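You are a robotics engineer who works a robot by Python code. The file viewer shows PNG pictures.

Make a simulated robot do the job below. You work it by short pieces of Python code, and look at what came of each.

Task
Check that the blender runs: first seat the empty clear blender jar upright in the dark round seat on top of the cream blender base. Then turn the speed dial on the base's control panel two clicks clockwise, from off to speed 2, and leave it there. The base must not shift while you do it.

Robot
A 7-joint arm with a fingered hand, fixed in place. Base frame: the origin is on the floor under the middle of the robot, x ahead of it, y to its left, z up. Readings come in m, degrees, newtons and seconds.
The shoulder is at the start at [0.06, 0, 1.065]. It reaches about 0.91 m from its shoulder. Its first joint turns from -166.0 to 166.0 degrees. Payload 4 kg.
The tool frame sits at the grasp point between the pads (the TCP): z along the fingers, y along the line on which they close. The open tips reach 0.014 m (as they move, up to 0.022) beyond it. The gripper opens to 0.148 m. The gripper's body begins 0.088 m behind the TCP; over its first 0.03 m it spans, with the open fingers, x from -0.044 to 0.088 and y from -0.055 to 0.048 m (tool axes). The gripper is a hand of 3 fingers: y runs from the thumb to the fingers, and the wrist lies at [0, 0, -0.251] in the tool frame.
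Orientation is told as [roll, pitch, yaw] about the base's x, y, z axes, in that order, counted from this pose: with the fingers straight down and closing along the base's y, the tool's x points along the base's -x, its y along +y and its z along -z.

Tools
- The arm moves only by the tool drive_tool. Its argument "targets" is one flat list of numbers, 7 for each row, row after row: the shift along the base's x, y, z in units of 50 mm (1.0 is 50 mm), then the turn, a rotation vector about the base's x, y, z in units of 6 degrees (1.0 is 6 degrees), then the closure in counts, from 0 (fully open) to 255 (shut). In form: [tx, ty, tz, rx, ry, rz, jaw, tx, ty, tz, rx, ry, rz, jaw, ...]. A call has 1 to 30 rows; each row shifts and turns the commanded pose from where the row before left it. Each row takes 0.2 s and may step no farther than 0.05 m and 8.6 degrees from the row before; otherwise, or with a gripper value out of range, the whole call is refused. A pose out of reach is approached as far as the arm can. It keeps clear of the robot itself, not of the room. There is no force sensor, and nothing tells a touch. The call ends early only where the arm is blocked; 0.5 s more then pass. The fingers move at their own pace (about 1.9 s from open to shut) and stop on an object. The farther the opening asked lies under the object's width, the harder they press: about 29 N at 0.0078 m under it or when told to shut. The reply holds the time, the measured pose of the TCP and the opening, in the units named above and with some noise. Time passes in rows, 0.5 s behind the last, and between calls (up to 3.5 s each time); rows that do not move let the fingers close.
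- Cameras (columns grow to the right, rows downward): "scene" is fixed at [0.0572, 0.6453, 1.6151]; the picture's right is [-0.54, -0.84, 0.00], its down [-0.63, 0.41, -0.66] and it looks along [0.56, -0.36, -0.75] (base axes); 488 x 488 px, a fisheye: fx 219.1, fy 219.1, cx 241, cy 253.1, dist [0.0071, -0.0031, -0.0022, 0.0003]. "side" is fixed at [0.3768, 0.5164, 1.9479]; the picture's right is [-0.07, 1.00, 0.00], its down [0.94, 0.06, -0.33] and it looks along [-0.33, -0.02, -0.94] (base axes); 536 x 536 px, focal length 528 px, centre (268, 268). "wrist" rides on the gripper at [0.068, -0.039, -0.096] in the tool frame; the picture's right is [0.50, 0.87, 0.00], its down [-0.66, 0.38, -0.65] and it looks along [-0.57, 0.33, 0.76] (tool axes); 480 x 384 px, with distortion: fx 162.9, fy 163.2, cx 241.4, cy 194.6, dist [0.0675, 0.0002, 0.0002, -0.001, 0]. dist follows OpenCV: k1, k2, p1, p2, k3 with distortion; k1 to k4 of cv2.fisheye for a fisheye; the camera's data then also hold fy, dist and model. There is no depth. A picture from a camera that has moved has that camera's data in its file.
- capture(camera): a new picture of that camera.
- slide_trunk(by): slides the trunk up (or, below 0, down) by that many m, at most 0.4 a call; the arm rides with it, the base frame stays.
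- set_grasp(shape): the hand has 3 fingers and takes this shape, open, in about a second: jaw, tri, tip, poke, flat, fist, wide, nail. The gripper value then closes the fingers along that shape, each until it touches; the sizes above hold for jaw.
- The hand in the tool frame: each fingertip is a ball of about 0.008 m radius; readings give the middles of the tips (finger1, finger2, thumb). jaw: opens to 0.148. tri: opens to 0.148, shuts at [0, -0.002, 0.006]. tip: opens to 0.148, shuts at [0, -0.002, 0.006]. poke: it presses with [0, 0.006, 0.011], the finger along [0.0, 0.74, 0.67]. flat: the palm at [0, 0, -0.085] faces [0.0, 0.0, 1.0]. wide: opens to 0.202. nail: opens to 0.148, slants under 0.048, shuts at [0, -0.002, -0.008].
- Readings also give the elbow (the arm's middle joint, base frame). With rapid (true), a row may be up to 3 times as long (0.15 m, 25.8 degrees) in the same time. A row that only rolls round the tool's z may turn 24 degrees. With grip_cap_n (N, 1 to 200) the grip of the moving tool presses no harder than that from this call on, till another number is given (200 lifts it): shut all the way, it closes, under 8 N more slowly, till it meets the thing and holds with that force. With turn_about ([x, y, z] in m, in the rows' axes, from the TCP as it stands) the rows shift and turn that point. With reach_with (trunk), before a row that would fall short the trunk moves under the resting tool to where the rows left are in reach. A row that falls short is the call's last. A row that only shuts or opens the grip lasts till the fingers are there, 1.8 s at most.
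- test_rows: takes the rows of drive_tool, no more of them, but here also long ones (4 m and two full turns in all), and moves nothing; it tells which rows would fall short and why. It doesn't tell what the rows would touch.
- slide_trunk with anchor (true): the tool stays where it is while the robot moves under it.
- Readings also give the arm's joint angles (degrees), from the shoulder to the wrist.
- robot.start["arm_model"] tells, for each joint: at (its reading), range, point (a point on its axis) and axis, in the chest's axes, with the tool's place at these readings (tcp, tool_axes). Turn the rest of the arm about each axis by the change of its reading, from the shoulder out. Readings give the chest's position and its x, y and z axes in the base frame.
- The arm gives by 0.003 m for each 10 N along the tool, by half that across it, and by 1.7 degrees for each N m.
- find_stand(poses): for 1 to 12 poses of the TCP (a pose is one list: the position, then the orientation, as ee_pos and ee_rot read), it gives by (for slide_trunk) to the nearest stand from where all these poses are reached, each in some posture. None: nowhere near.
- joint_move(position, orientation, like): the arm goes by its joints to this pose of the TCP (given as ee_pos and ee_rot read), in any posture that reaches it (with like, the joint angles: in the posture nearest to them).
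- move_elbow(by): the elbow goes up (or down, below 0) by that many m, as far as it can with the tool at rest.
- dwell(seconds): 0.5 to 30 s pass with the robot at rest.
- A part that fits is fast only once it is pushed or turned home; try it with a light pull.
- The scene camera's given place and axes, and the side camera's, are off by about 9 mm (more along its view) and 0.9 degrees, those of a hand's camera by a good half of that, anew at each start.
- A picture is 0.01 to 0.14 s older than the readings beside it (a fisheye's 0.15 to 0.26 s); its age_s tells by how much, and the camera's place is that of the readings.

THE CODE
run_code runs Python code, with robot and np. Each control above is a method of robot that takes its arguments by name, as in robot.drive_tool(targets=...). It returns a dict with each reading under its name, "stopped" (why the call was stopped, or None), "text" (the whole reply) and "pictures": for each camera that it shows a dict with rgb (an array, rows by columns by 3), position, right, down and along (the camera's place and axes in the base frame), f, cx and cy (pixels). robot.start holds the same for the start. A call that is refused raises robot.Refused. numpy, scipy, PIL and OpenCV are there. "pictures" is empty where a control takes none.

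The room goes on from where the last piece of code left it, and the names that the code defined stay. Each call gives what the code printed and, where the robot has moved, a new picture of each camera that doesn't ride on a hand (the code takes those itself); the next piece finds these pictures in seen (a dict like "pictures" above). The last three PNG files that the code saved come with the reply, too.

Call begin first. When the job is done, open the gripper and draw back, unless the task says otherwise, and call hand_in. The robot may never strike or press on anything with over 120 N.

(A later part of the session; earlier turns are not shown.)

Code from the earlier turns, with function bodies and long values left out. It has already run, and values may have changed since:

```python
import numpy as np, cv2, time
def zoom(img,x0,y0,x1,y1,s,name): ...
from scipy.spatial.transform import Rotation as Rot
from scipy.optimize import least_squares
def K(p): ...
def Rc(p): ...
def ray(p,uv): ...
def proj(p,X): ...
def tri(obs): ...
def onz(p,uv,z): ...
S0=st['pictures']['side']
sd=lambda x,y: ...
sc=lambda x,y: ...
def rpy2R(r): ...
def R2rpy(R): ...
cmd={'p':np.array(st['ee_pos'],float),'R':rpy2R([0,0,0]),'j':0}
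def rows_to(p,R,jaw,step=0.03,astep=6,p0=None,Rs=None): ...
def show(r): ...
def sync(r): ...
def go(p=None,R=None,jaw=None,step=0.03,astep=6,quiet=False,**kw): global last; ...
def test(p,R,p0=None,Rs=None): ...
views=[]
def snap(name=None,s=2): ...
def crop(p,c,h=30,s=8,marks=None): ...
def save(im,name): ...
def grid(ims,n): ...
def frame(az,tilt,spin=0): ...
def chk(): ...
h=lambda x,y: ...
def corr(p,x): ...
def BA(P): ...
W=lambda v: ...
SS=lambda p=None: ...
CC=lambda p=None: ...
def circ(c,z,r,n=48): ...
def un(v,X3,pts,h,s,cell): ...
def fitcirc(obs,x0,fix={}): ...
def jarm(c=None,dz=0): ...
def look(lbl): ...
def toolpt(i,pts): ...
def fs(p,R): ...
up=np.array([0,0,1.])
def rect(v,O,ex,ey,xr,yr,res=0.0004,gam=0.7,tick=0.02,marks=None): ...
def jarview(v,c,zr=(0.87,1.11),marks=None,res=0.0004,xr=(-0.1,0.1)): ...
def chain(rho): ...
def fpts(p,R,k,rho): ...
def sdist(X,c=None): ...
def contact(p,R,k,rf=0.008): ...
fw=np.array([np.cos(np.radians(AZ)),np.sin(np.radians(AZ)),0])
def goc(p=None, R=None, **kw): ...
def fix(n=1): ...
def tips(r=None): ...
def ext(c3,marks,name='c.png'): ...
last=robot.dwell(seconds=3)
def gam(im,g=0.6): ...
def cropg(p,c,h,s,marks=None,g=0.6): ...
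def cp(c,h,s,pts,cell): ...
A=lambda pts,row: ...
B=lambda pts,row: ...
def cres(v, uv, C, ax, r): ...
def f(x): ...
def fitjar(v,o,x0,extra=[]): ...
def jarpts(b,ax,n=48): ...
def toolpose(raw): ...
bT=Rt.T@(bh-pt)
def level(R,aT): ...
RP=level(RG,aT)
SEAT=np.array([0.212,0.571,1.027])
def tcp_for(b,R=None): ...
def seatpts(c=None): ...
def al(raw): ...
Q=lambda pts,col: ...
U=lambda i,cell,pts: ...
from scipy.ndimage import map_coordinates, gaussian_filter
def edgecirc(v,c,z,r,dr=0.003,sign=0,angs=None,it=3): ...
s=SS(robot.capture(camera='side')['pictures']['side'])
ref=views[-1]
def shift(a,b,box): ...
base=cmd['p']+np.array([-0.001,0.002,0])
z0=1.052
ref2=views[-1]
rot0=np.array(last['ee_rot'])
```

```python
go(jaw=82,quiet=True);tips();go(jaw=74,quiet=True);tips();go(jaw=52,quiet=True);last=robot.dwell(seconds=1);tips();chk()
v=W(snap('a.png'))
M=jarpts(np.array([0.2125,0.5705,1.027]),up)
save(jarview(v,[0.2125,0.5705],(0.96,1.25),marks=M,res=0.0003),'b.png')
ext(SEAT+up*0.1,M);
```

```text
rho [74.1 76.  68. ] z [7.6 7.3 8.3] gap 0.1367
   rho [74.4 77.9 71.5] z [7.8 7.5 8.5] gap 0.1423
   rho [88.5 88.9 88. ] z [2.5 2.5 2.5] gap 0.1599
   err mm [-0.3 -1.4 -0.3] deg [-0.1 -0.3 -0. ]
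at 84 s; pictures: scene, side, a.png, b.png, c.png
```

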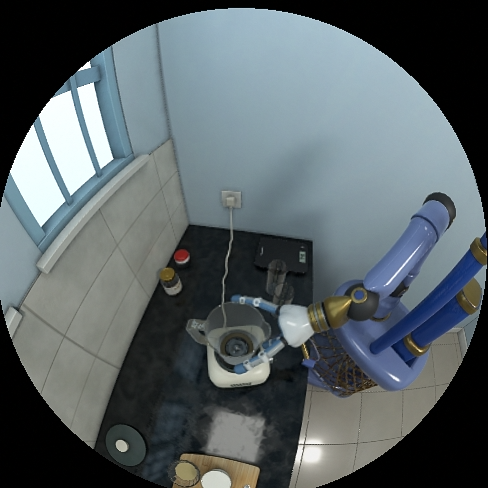

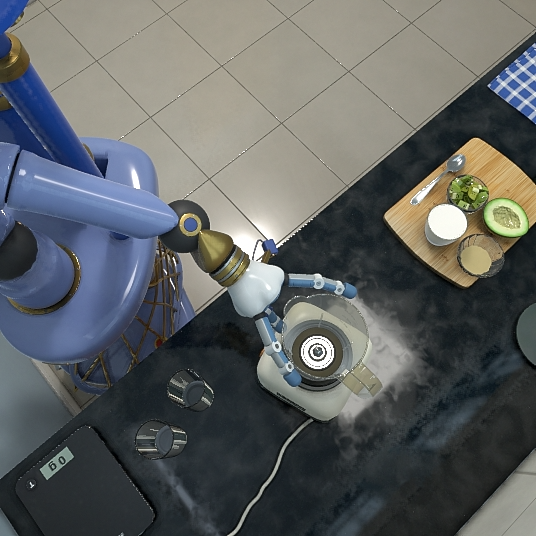

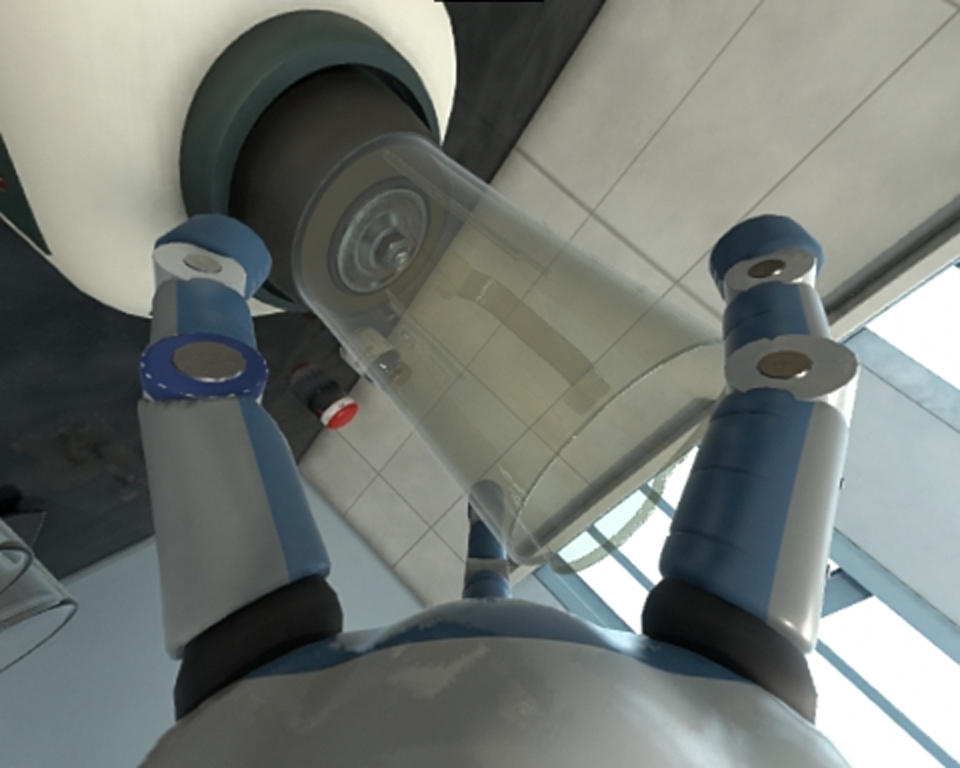

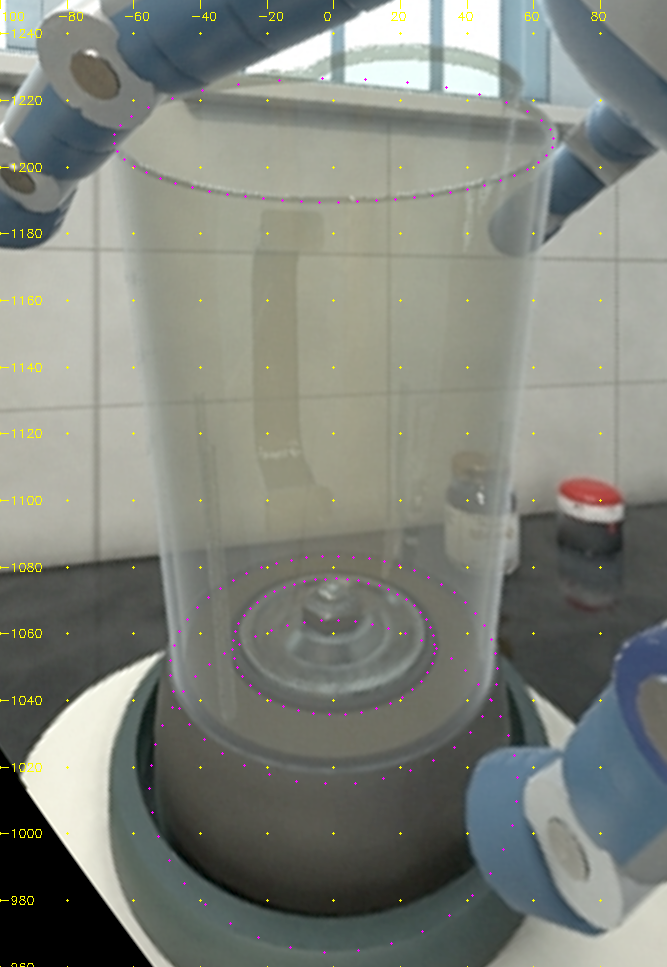

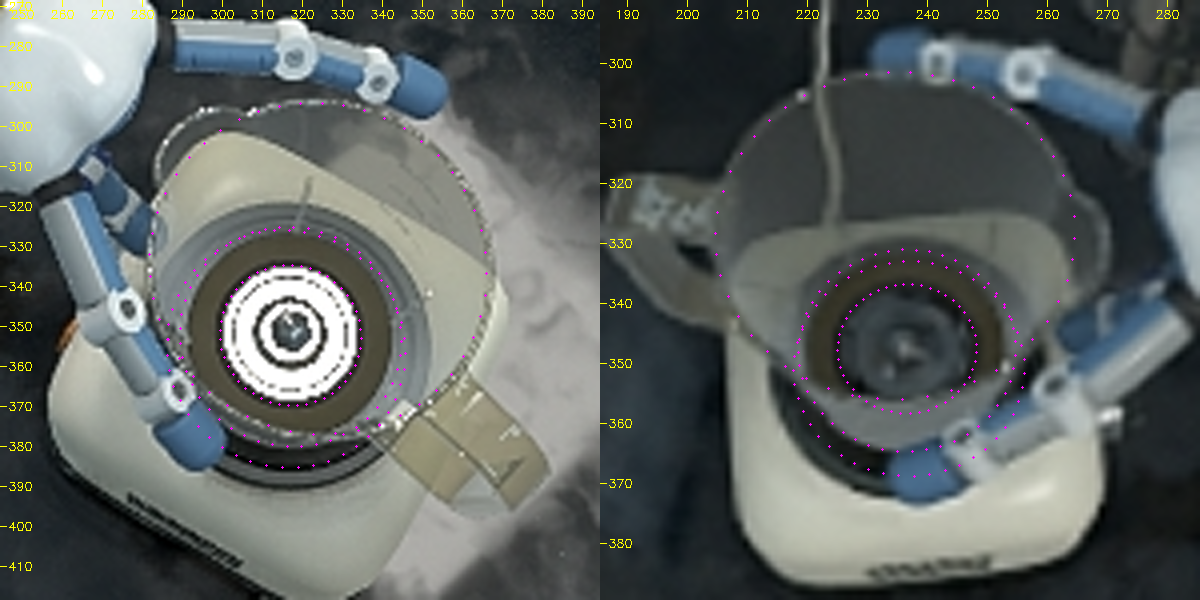

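```python
sync(last);cmd['R']=RP.copy()
pR=cmd['p']-0.11*fw+up*0.01
test(pR,RP)
go(cmd['p']-0.04*fw+up*0.004,step=0.008);go(pR,step=0.015);chk()
v=W(snap('a.png'))
# panel features from the first views
Q=lambda i,cell,pts:(W(i),un(views[i],[0.2,0.56,1.0],pts,60,5,cell))
for n,o in {'panel top left':[Q(1,(0,0),(343,162)),Q(2,(1,0),(1004,162)),Q(3,(0,1),(388,717)),Q(4,(1,1),(1076,738))],
 'panel top right':[Q(1,(0,0),(140,216)),Q(2,(1,0),(746,172)),Q(4,(1,1),(761,658))],
 'panel bot left':[Q(1,(0,0),(351,88)),Q(2,(1,0),(999,76)),Q(3,(0,1),(433,655)),Q(4,(1,1),(1068,685))],
 'dial face':[Q(1,(0,0),(262,108)),Q(2,(1,0),(910,86))]}.items(): print(n,tri(o))
```

```text
every row is in reach
fingertips at the last pose, as now bent (base frame): [[0.087, 0.515, 1.189], [0.22, 0.437, 1.193], [0.121, 0.414, 1.079]]
t 85.6 pos [0.1782, 0.5134, 1.149] rot [58.2, -1.4, -30.1] gap 0.1599 q [-69.7, -1.5, 18.6, 119.6, 105.8, -25.2, -92.2] stopped None
t 87.1 pos [0.1407, 0.453, 1.156] rot [58.2, -1.3, -30.1] gap 0.1599 q [-75.8, -12.6, 17.5, 128.9, 112.0, -28.0, -93.5] stopped None
   err mm [-0.4 -0.1  0.9] deg [-0.4 -0.  -0.1]
panel top left (array([0.127 , 0.5211, 0.9926]), [array([0.4, 0.3]), array([ 0.3, -0.1]), array([-0.4, -0.7]), array([-0.6,  0.1])])
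panel top right (array([0.2203, 0.4723, 0.9938]), [array([0.2, 0.2]), array([-0.2, -0.2]), array([ 0.1, -0.2])])
panel bot left (array([0.1271, 0.5205, 0.9254]), [array([0.4, 0. ]), array([0.4, 0. ]), array([-0.7, -0.7]), array([-0.6,  0.4])])
dial face (array([0.1532, 0.4871, 0.9575]), [array([0.1, 0.9]), array([ 0.1, -1. ])])
at 87 s; pictures: scene, side, a.png
```

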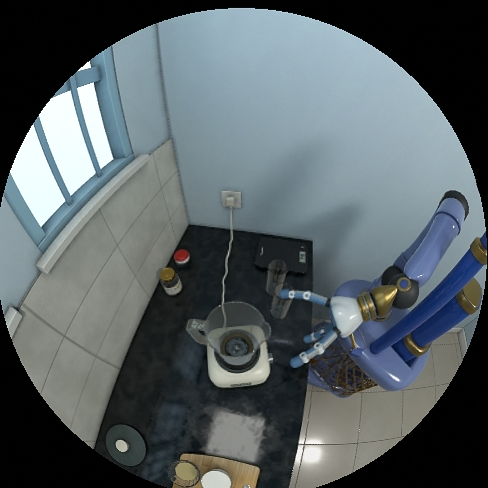

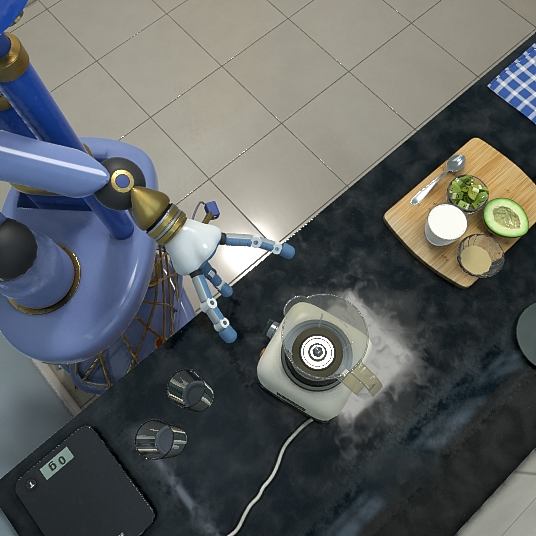

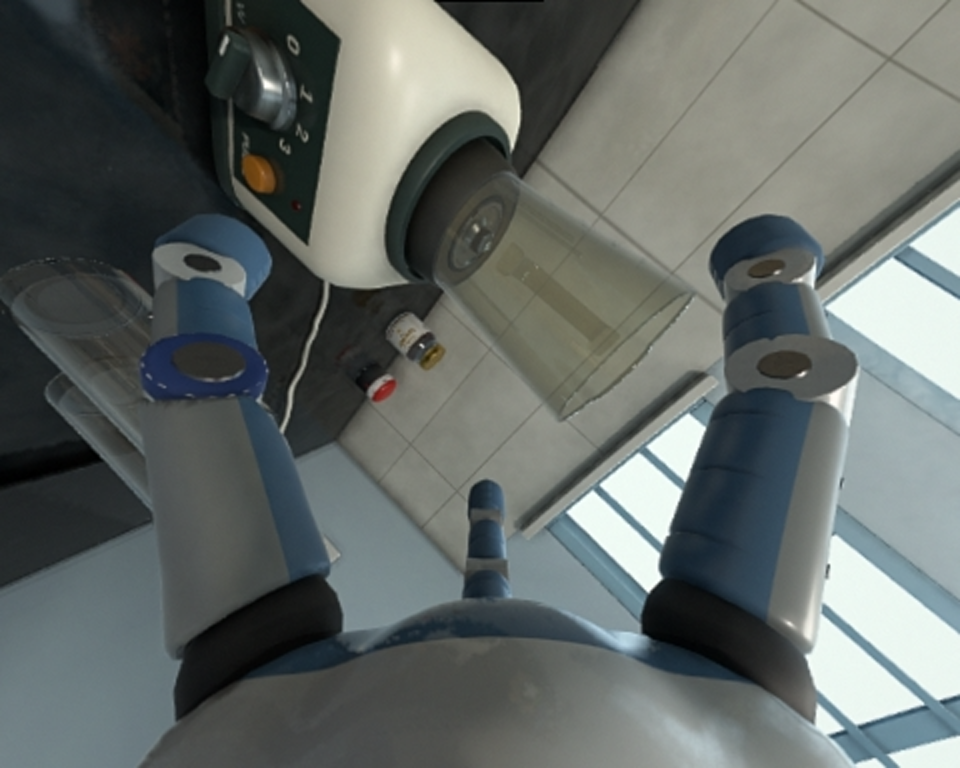

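```python
AD=62.4
nd=np.array([np.cos(np.radians(AD)),np.sin(np.radians(AD)),0]); rd=np.array([nd[1],-nd[0],0])
D0=np.array([0.1532,0.4871,0.9575])
last=robot.set_grasp(shape='jaw');cmd['j']=0
pV=D0-0.07*nd+up*0.07
for R in (frame(AD,70,-30),frame(AD,80,-30),frame(AD,90,-30)): test(pV,R)
test(D0-0.04*nd,frame(AD,90,-30))
print(last['joint angles'],last['elbow'])
```

```text
would fall short: row 6, 7, 8 (row 6: joint 4 at its end (1 is at the shoulder); short by 0.01 m and 4.0 degrees; the last pose is in reach with the trunk moved by -0.1 m; with reach_with the robot looks for a place from which the rows are in reach)
fingertips at the last pose, as now bent (base frame): [[0.138, 0.456, 1.103], [0.181, 0.385, 0.987], [0.055, 0.451, 0.988]]
would fall short: row 5, 6, 7, 8 (row 5: joint 4 at its end (1 is at the shoulder); short by 0.016 m and 7.0 degrees; the last pose is in reach with the trunk moved by -0.3 m; with reach_with the robot looks for a place from which the rows are in reach)
fingertips at the last pose, as now bent (base frame): [[0.131, 0.444, 1.108], [0.185, 0.391, 0.986], [0.058, 0.457, 0.987]]
would fall short: row 4, 5, 6, 7, 8 (row 4: joint 4 at its end (1 is at the shoulder); short by 0.012 m and 6.0 degrees; the last pose is in reach with the trunk moved by -0.2 m; with reach_with the robot looks for a place from which the rows are in reach)
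fingertips at the last pose, as now bent (base frame): [[0.125, 0.431, 1.11], [0.188, 0.398, 0.987], [0.062, 0.464, 0.987]]
would fall short: row 4, 5, 6, 7, 8 (row 4: joint 4 at its end (1 is at the shoulder); short by 0.021 m and 7.0 degrees; the last pose is in reach with the trunk moved by 0.05 m; with reach_with the robot looks for a place from which the rows are in reach)
fingertips at the last pose, as now bent (base frame): [[0.138, 0.458, 1.04], [0.202, 0.424, 0.916], [0.075, 0.49, 0.917]]
[-75.8, -12.5, 17.4, 128.8, 112.1, -28.1, -93.7] [0.041, -0.0352, 1.4]
at 88 s; pictures: scene, side
```

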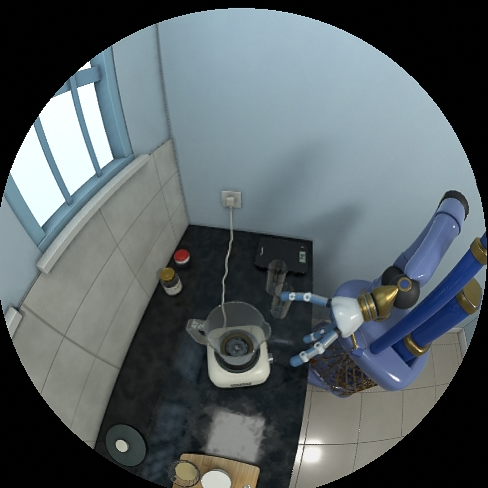

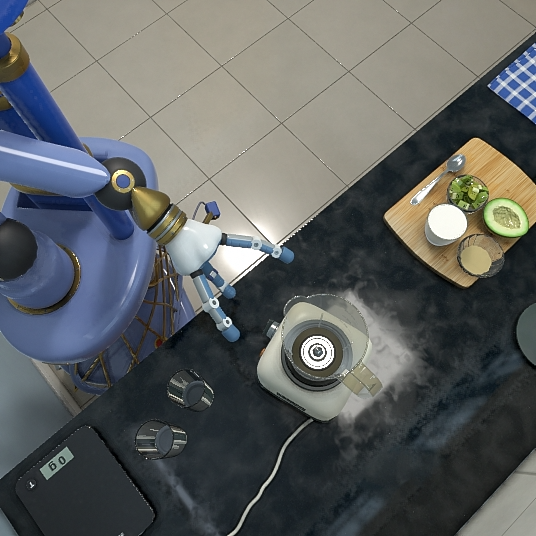

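```python
last=robot.slide_trunk(by=-0.15,anchor=True);show(last)
last=robot.slide_trunk(by=-0.17,anchor=True);show(last);print(last['elbow'],last['trunk travel left (down, up)']);chk()
sync(last)
for R in (frame(AD,70,-30),frame(AD,90,-30)): test(pV,R)
test(D0-0.04*nd,frame(AD,90,-30))
```

```text
t 90.8 pos [0.1411, 0.4526, 1.1567] rot [58.2, -1.4, -30.1] gap 0.1479 q [-85.4, -15.2, 8.0, 104.6, 140.4, -45.5, -130.1] stopped None
t 92.5 pos [0.1414, 0.4525, 1.1563] rot [58.2, -1.3, -30.1] gap 0.1479 q [-87.1, -12.7, 6.6, 90.5, 145.3, -55.0, -138.8] stopped None
[0.0544, -0.0385, 1.1873] [-0.281, 0.309]
   err mm [ 0.3 -0.6  1.2] deg [-0.4 -0.  -0.1]
every row is in reach
fingertips at the last pose, as now bent (base frame): [[0.136, 0.456, 1.101], [0.18, 0.385, 0.985], [0.054, 0.452, 0.986]]
every row is in reach
fingertips at the last pose, as now bent (base frame): [[0.123, 0.431, 1.108], [0.187, 0.398, 0.985], [0.061, 0.464, 0.985]]
every row is in reach
fingertips at the last pose, as now bent (base frame): [[0.138, 0.458, 1.038], [0.201, 0.424, 0.914], [0.075, 0.491, 0.915]]
at 93 s; pictures: scene, side
```

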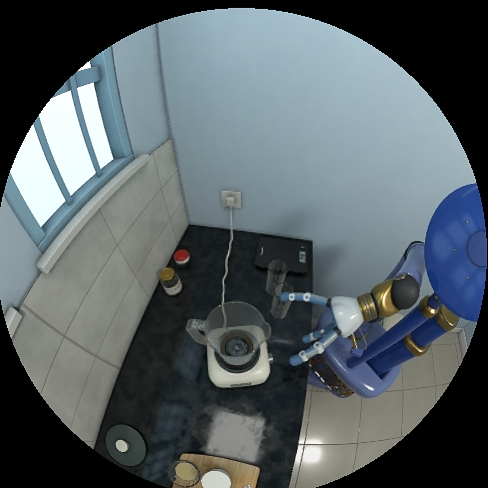

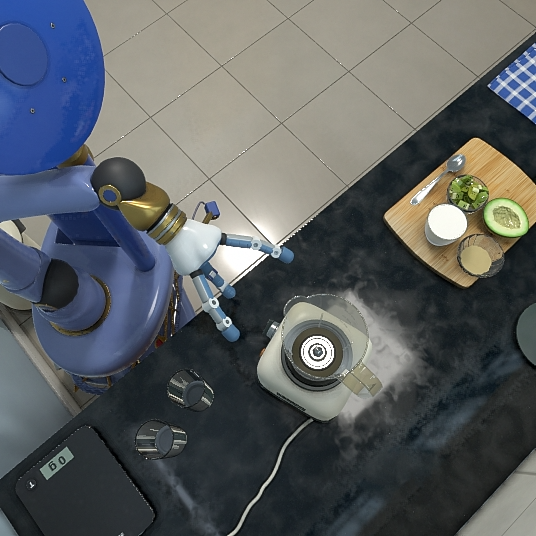

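```python
print(last['text'])
go(pV+up*0.05,frame(AD,70,-30),step=0.02);chk()
go(pV,frame(AD,75,-30),step=0.02);chk();snap('a.png')
go(D0-0.05*nd+up*0.025,frame(AD,82,-30),step=0.015);chk();snap('b.png')
go(D0-0.05*nd+up*0.025+0.06*rd,frame(AD,82,-30),step=0.015);chk();snap('c.png')
print(last['elbow'],last['trunk travel left (down, up)'])
```

```text
time: 92.5
ee_pos: [0.1414, 0.4525, 1.1563]
ee_rot: [58.2, -1.3, -30.1]
finger_gap: 0.1479
shape: jaw
fingertips: [[0.071, 0.0404, 0.0064], [-0.0718, 0.0416, 0.0056], [-0.0003, -0.0826, 0.0061]]
joint angles: [-87.1, -12.7, 6.6, 90.5, 145.3, -55.0, -138.8]
elbow: [0.0544, -0.0385, 1.1873]
out of reach, approached as far as the arm can: row 1
trunk travel left (down, up): [-0.281, 0.309]
chest position: [-0.0006, 0.0007, 0.8471]
chest axes: [[1.0, 0.0, 0.0001], [0.0, 1.0, -0.0001], [-0.0001, 0.0001, 1.0]]
t 95.7 pos [0.122, 0.4241, 1.0757] rot [54.2, 54.6, -58.2] gap 0.1479 q [-84.9, -24.9, 12.0, 121.8, 119.6, -34.2, -46.6] stopped None
   err mm [ 1.2 -1.  -1.8] deg [ 0.2 -0.1 -0.2]
t 96.8 pos [0.1208, 0.4259, 1.0261] rot [62.1, 57.1, -51.8] gap 0.1479 q [-73.6, -25.5, 21.7, 133.7, 94.1, -27.0, -15.7] stopped None
   err mm [ 0.   0.8 -1.4] deg [ 0.4  0.1 -0.3]
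t 98.1 pos [0.1286, 0.4433, 0.9795] rot [74.7, 58.9, -41.2] gap 0.1479 q [-72.8, -16.6, 24.8, 141.9, 59.0, -39.2, 21.1] stopped None
   err mm [-1.4  0.5 -3. ] deg [ 0.1 -0.2 -0.4]
t 99.3 pos [0.182, 0.4162, 0.9821] rot [74.6, 58.9, -41.2] gap 0.1479 q [-72.2, -22.2, 12.6, 146.6, 42.1, -31.7, 30.4] stopped None
   err mm [-1.2  1.2 -0.4] deg [ 0.  -0.2 -0.3]
[0.0243, -0.0878, 1.1719] [-0.281, 0.309]
at 99 s; pictures: scene, side, a.png, b.png, c.png
```

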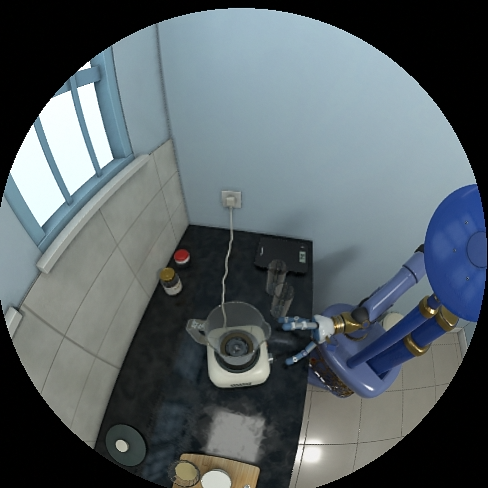

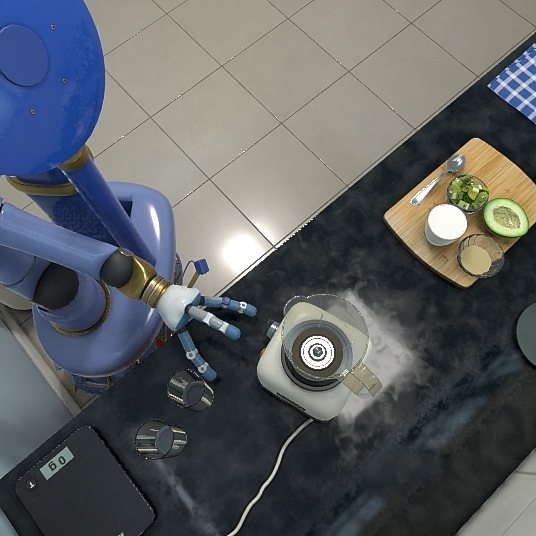

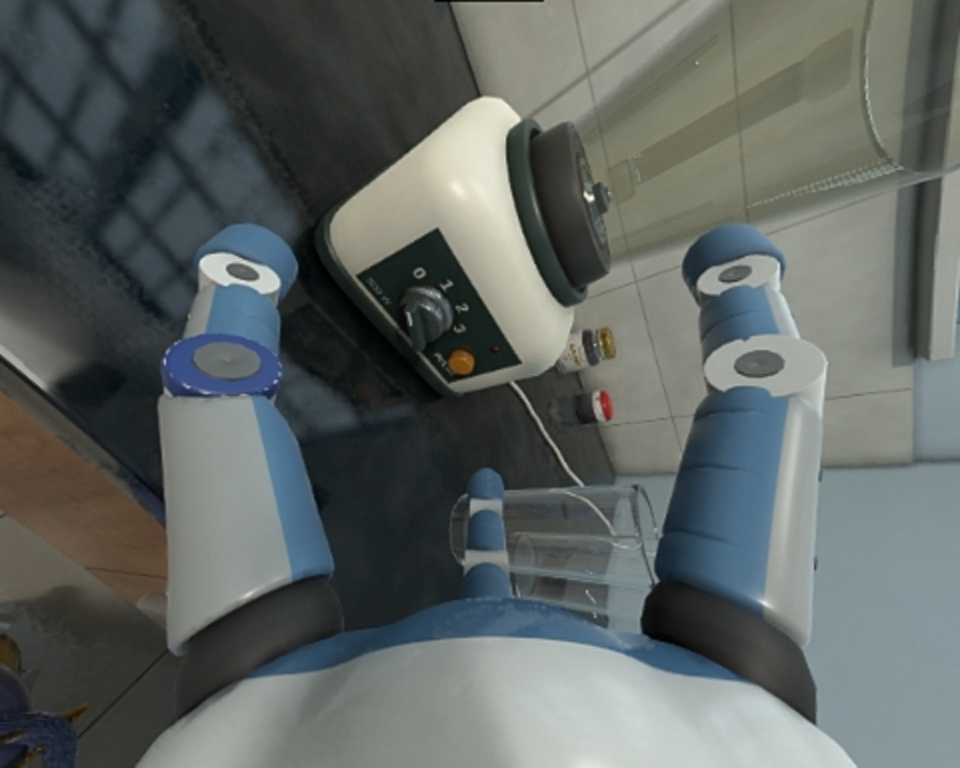

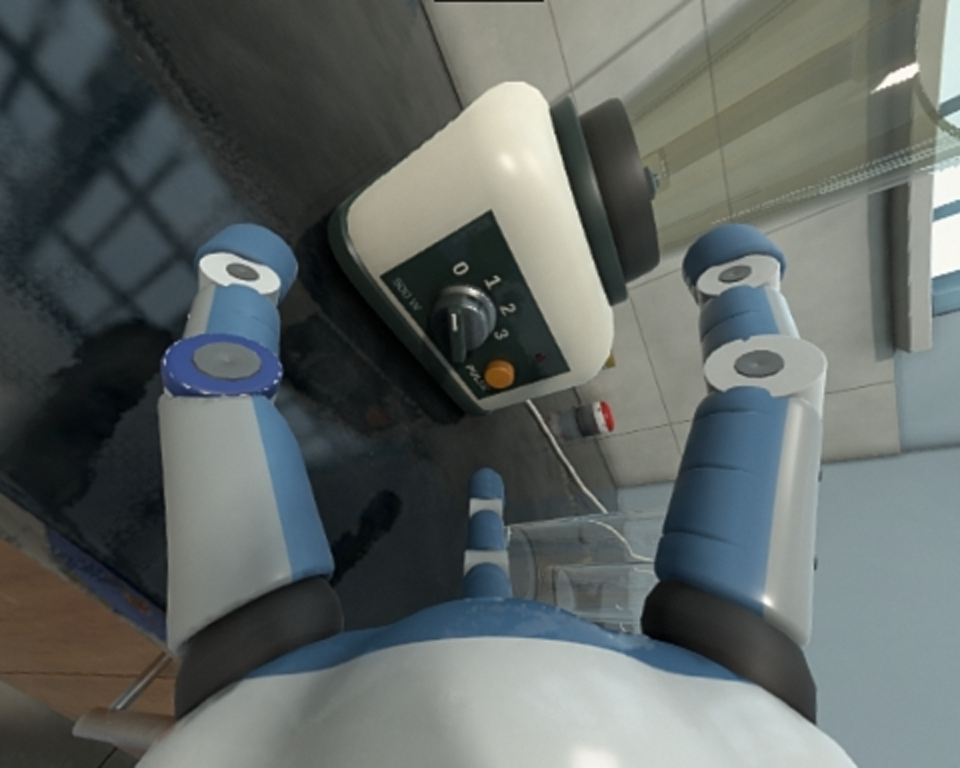

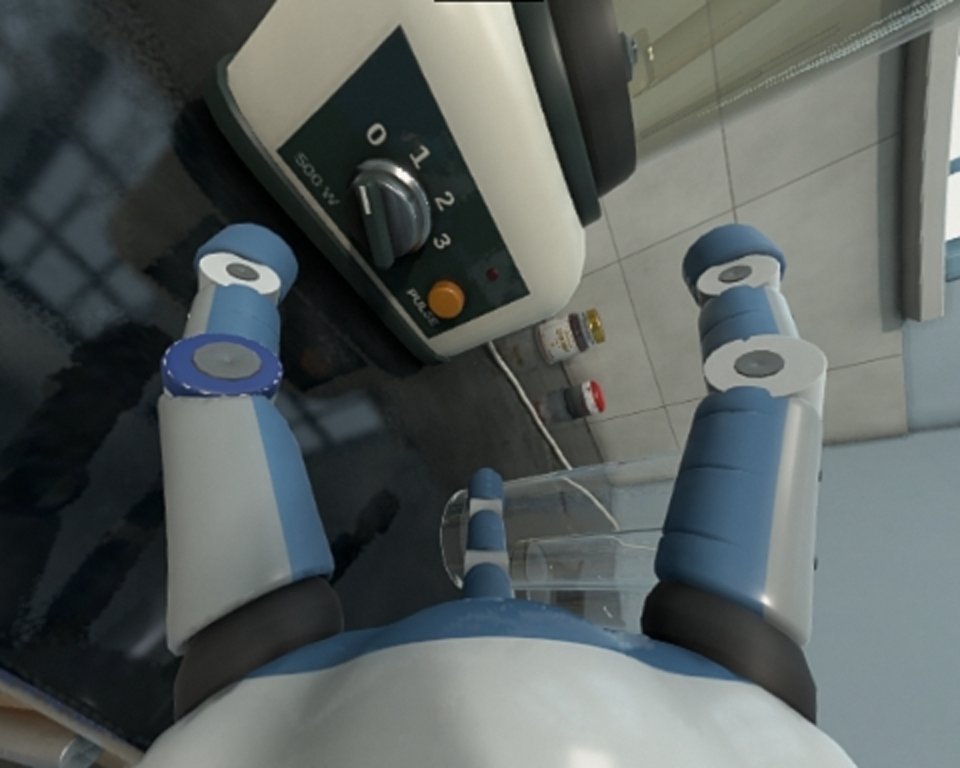

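```python
go(D0-0.05*nd+up*0.04,frame(AD,82,-30),step=0.015);chk()
s=SS(robot.capture(camera='side')['pictures']['side'])
print('glass shift px',shift(S0,s,(165,368,216,412)),'base',shift(S0,s,(255,370,330,425)))
DV=[views[-4],views[-3],views[-2],views[-1]]
cD=[(130,50),(213,155),(232,155),(198,105)]
save(grid([cropg(W(v),c,50,7,None,0.7) for v,c in zip(DV,cD)],2),'a.png')
```

```text
t 100.8 pos [0.129, 0.4427, 0.9949] rot [74.6, 58.9, -41.2] gap 0.1479 q [-69.6, -18.9, 26.6, 140.3, 61.6, -35.6, 18.1] stopped None
   err mm [-1.  -0.1 -2.6] deg [ 0.  -0.2 -0.3]
glass shift px [-0.    0.01] base [0.02 0.17]
at 101 s; pictures: scene, side, a.png
```

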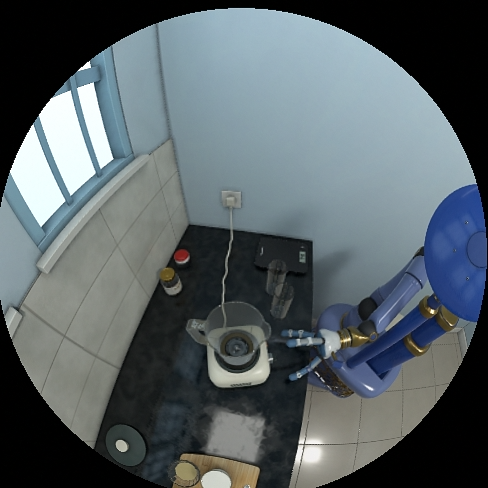

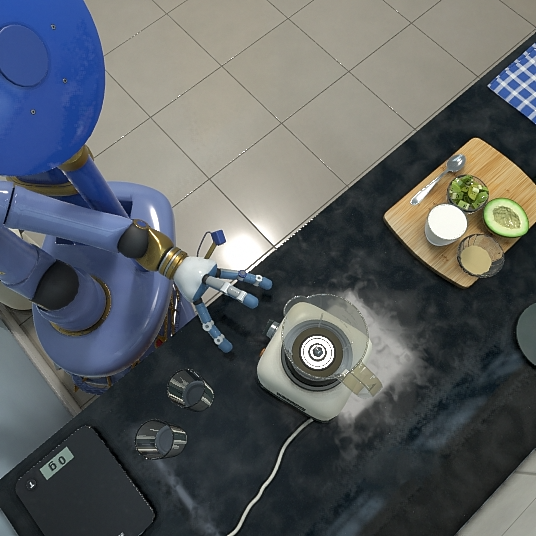

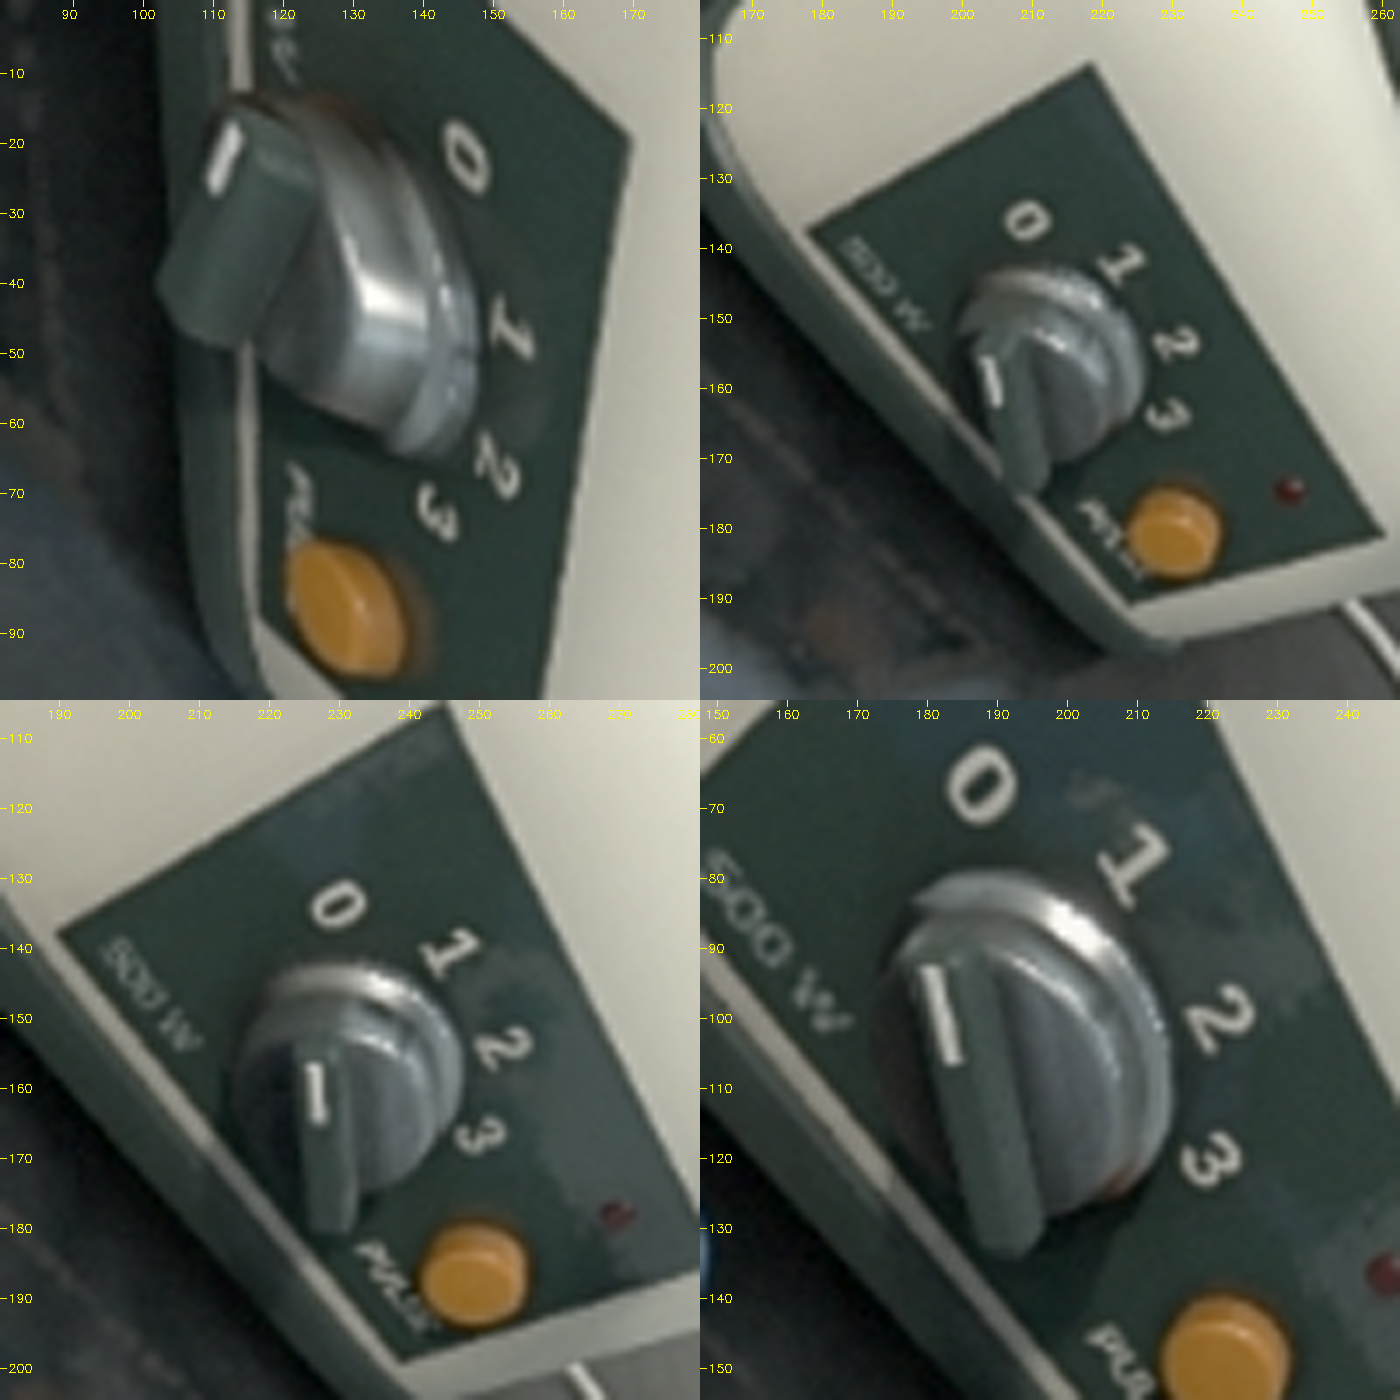

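```python
cells=[(0,0),(1,0),(0,1),(1,1)]
def T(pts): 
    return tri([(W(DV[i]),cp(cD[i],50,7,p,cells[i])) for i,p in enumerate(pts) if p is not None])
FT={'0':[(466,157),(1027,221),(339,904),(981,786)],'1':[(513,335),(1123,265),(452,952),(1135,862)],'2':[(497,468),(1177,346),(504,1050),(1220,1018)],'3':[(438,513),(1167,415),(480,1136),(1212,1160)],
'ptr out':[(233,124),(987,356),(314,1064),(931,966)],'ptr in':[(215,193),(997,405),(319,1121),(953,1064)],
'btn':[(325,608),(1165,543),(470,1288),(1222,1365)],'TL':[(633,140),(1091,62),None,None],'BL':[None,(805,230),(55,933),None],'BR':[None,(1130,605),(400,1363),None],'led':[None,(1291,490),(617,1214),(1385,1273)]}
PT={}
for k,p in FT.items():
    X,res=T(p);PT[k]=X;d=X-D0;print(k,X,'(right,up,in) mm',np.round([d@rd*1000,d[2]*1000,d@nd*1000],1),np.abs(res).max())
L=np.array([[(PT[k]-D0)@rd,(PT[k]-D0)[2]] for k in '0123'])
s=least_squares(lambda x:np.concatenate([L[i]-x[:2]-x[2]*np.array([np.sin(x[3]+i*x[4]),np.cos(x[3]+i*x[4])]) for i in range(4)]),[0,0,0.028,-1,0.7]);print(s.x[:3],np.degrees(s.x[3:]))
dp=np.mean([(PT[k]-D0)@nd for k in '0123'])
PC=D0+s.x[0]*rd+s.x[1]*up+dp*nd; print('panel centre',PC)
save(grid([rect(W(DV[3]),PC-d*nd,rd,up,(-0.04,0.07),(-0.04,0.045),0.00016,tick=0.01) for d in (0,0.005,0.015,0.027)],2),'a.png')
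save(np.hstack([rect(x,PC,rd,nd,(-0.05,0.07),(-0.05,0.03),0.0002,tick=0.01) for x in (SS(),W(4))]),'b.png')
```

```text
0 [0.1412 0.5123 0.968 ] (right,up,in) mm [-22.4  10.5  16.8] 0.8
1 [0.1535 0.506  0.9794] (right,up,in) mm [-8.5 21.9 16.9] 1.0
2 [0.1693 0.4977 0.9792] (right,up,in) mm [ 9.3 21.7 16.9] 1.0
3 [0.1813 0.4919 0.9678] (right,up,in) mm [22.6 10.3 17.3] 0.8
ptr out [0.1376 0.4853 0.9628] (right,up,in) mm [-12.9   5.3  -8.8] 0.8
ptr in [0.1453 0.4816 0.9579] (right,up,in) mm [-4.5  0.4 -8.5] 0.9
btn [0.1992 0.4739 0.9541] (right,up,in) mm [46.9 -3.4  9.6] 1.3
TL [0.1285 0.5219 0.9939] (right,up,in) mm [-38.   36.4  19.3] 0.3
BL [0.1295 0.5221 0.9232] (right,up,in) mm [-37.3 -34.3  20.1] 0.3
BR [0.2251 0.4738 0.923 ] (right,up,in) mm [ 69.9 -34.5  21.5] 0.2
led [0.2025 0.4794 0.9825] (right,up,in) mm [47.2 25.  16. ] 0.5
[ 0.0001 -0.0027  0.026 ] [-59.4593  39.9035]
panel centre [0.1612 0.5021 0.9548]
at 101 s; pictures: a.png, b.png
```

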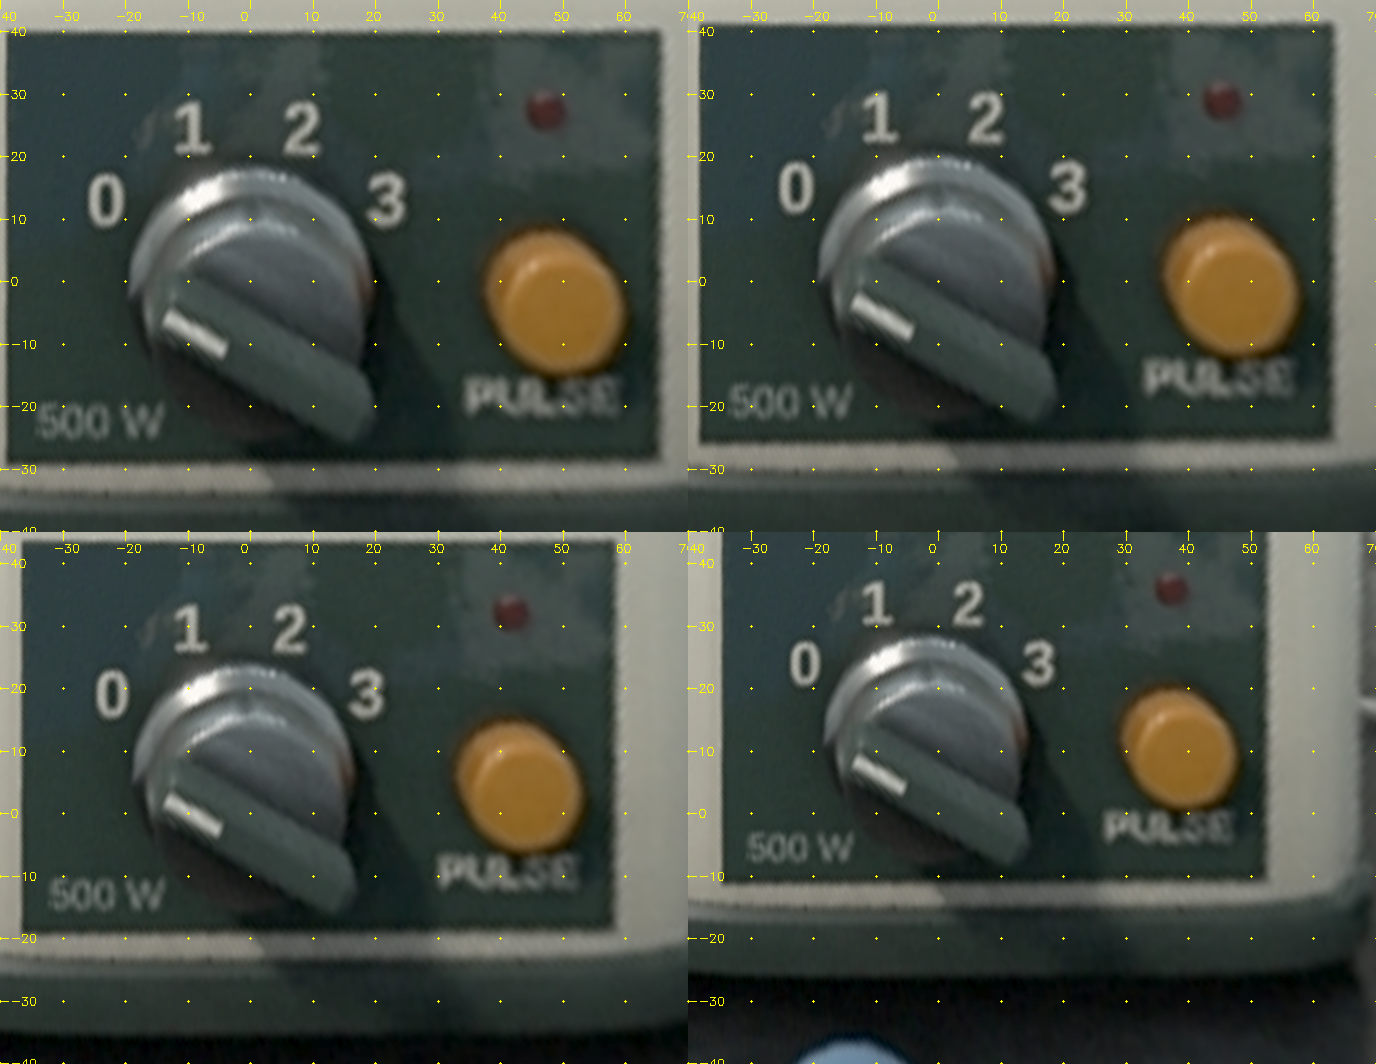

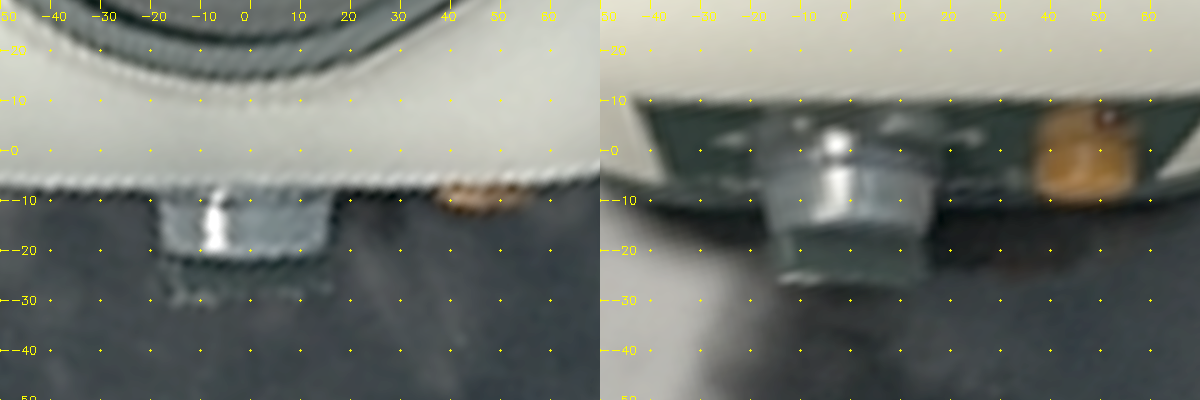

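```python
pt_,Rt_=cmd['p'].copy(),cmd['R'].copy()
last=robot.slide_trunk(by=-0.07,anchor=True);show(last);print(last['text'].split('elbow')[1]);sync(last)
go(jaw=183,quiet=True);tips()
TAU=5.
def dialpose(phi,back=0.0,off=(0,0),depth=0.0135):
    R=Rot.from_rotvec(nd*np.radians(phi)).as_matrix()@frame(AD,90-TAU,-30)
    c=PC-(depth+back)*nd+off[0]*rd+off[1]*up
    return c-R[:,2]*0.0055,R
for phi in (-20,0,20):
    p,R=dialpose(phi)
    for rho in (0.025,0.029):
        X=np.vstack([fpts(p,R,k,rho) for k in range(3)]); d=X-PC
        rb=np.hypot(d@rd-0.0465,d[:,2]); db=np.hypot(np.maximum(rb-0.0095,0),np.maximum(-d@nd-0.009,0))
        print(phi,rho,'counter',round(X[:,2].min()-0.009-0.9,4),'button',round(db.min()-0.008,4),'panel',round((-d@nd).min()-0.008,4))
p,R=dialpose(-18,0.025);test(p,R)
go(p+up*0.015,R,step=0.01);go(p,R,step=0.005);chk();tips()
v=W(snap('a.png'))
```

```text
t 102.4 pos [0.1292, 0.443, 0.9951] rot [74.6, 58.9, -41.2] gap 0.1479 q [-67.2, -24.4, 25.0, 131.0, 80.5, -26.2, -4.3] stopped None
: [0.0021, -0.0961, 1.0993]
trunk travel left (down, up): [-0.211, 0.379]
chest position: [0.0007, -0.0003, 0.7775]
chest axes: [[1.0, 0.0, 0.0001], [0.0, 1.0, -0.0001], [-0.0001, 0.0001, 1.0]]
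   rho [25.6 25.4 31. ] z [5.9 4.6 6. ] gap 0.0422
-20 0.025 counter 0.006 button 0.006 panel 0.0033
-20 0.029 counter 0.005 button 0.0028 panel 0.0029
0 0.025 counter 0.0214 button 0.0111 panel 0.0033
0 0.029 counter 0.0208 button 0.0093 panel 0.0029
20 0.025 counter 0.006 button 0.019 panel 0.0033
20 0.029 counter 0.005 button 0.0187 panel 0.0029
every row is in reach
fingertips at the last pose, as now bent (base frame): [[0.138, 0.474, 0.979], [0.166, 0.455, 0.949], [0.125, 0.477, 0.932]]
t 106.6 pos [0.1412, 0.4627, 0.9696] rot [83.8, 41.9, -33.2] gap 0.0409 q [-65.3, -17.8, 28.0, 133.9, 62.0, -34.5, -2.8] stopped None
t 107.7 pos [0.1413, 0.4633, 0.9537] rot [83.8, 41.9, -33.2] gap 0.0409 q [-65.7, -16.3, 28.4, 135.7, 59.1, -37.0, 0.8] stopped None
   err mm [ 0.6  0.1 -1.6] deg [0.2 0.  0.1]
   rho [28.9 28.8 29. ] z [5.8 6.4 6.5] gap 0.0409
at 108 s; pictures: scene, side, a.png
```

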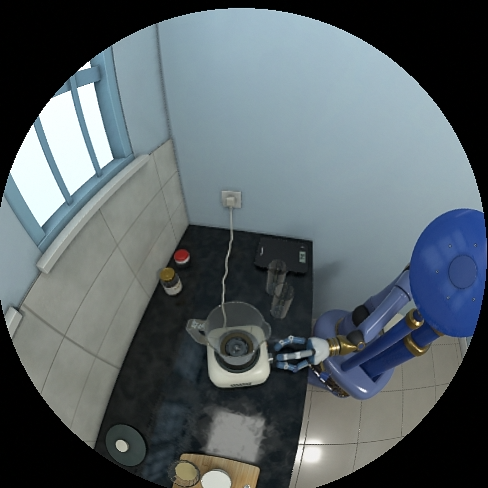

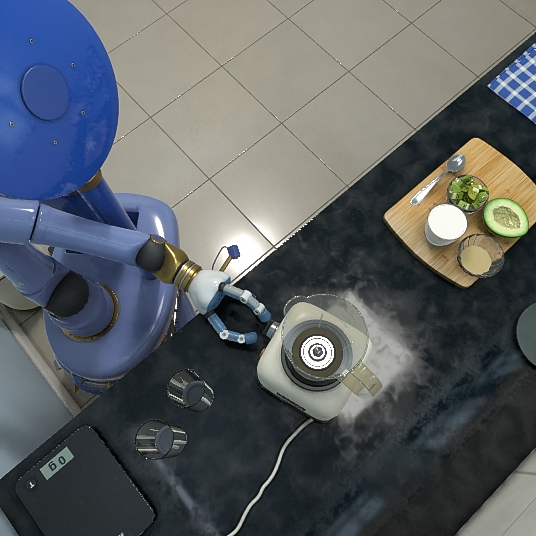

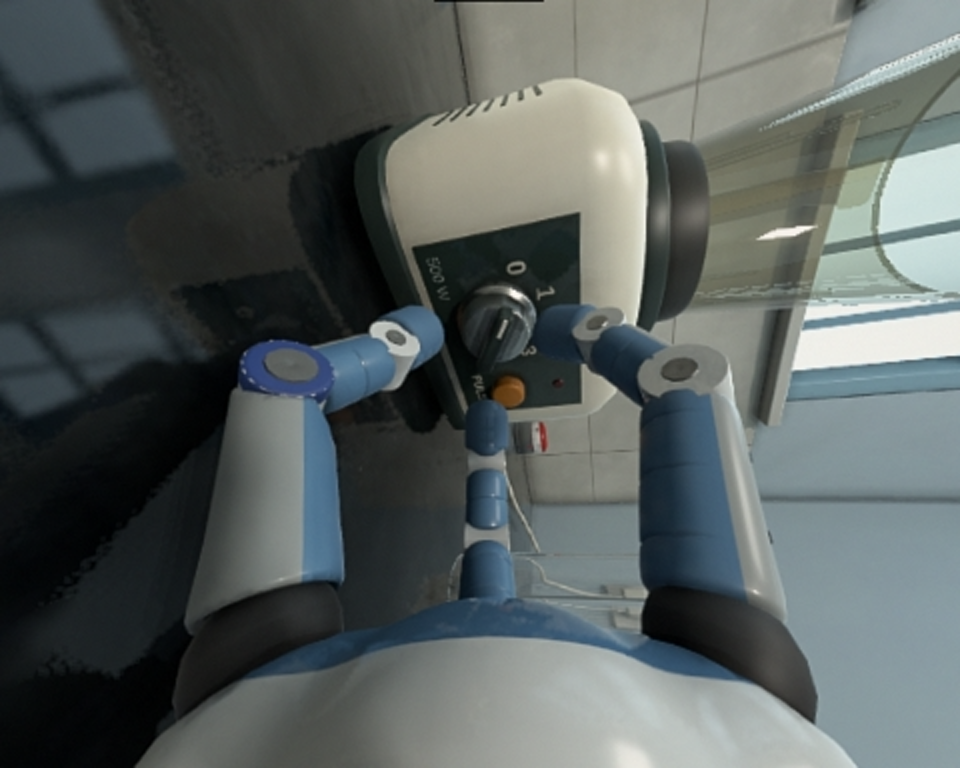

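```python
def dcirc(d,r,c=(0,0),n=36):
    t=np.linspace(0,2*np.pi,n,endpoint=False); return PC-d*nd+(c[0]+r*np.cos(t))[:,None]*rd+(c[1]+r*np.sin(t))[:,None]*up
def balls(raw):
    v=W(raw);p_,R_=toolpose(raw);o=[]
    for t in raw['last']['fingertips']:
        c=p_+R_@np.array(t);d=c-v['position'];d/=np.linalg.norm(d);e1=np.cross(d,up);e1/=np.linalg.norm(e1);e2=np.cross(d,e1)
        a=np.linspace(0,2*np.pi,24,endpoint=False);o.append(c+0.008*(np.cos(a)[:,None]*e1+np.sin(a)[:,None]*e2))
    return np.vstack(o)
def dialimg(raw,m=True,h=55,s=7):
    v=W(raw); M=np.vstack([dcirc(0,0.0185),dcirc(0.0165,0.0165),dcirc(0.009,0.009,(0.0465,0),18),[PT[k] for k in '0123'],balls(raw)])
    return cropg(v,(243,175),h,s,proj(v,M) if m else None,0.65)
save(np.hstack([dialimg(views[-1]),dialimg(views[-1],False)]),'a.png')
save(rect(W(views[-1]),PC,rd,up,(-0.05,0.08),(-0.045,0.05),0.00014,tick=0.01),'b.png')
p_,R_=toolpose(views[-1]);d=p_+R_[:,2]*0.0055-PC;print(d@rd,d[2],d@nd)
```

```text
0.0005502446364530011 -0.001130812543057802 -0.03765758772613031
at 108 s; pictures: a.png, b.png
```

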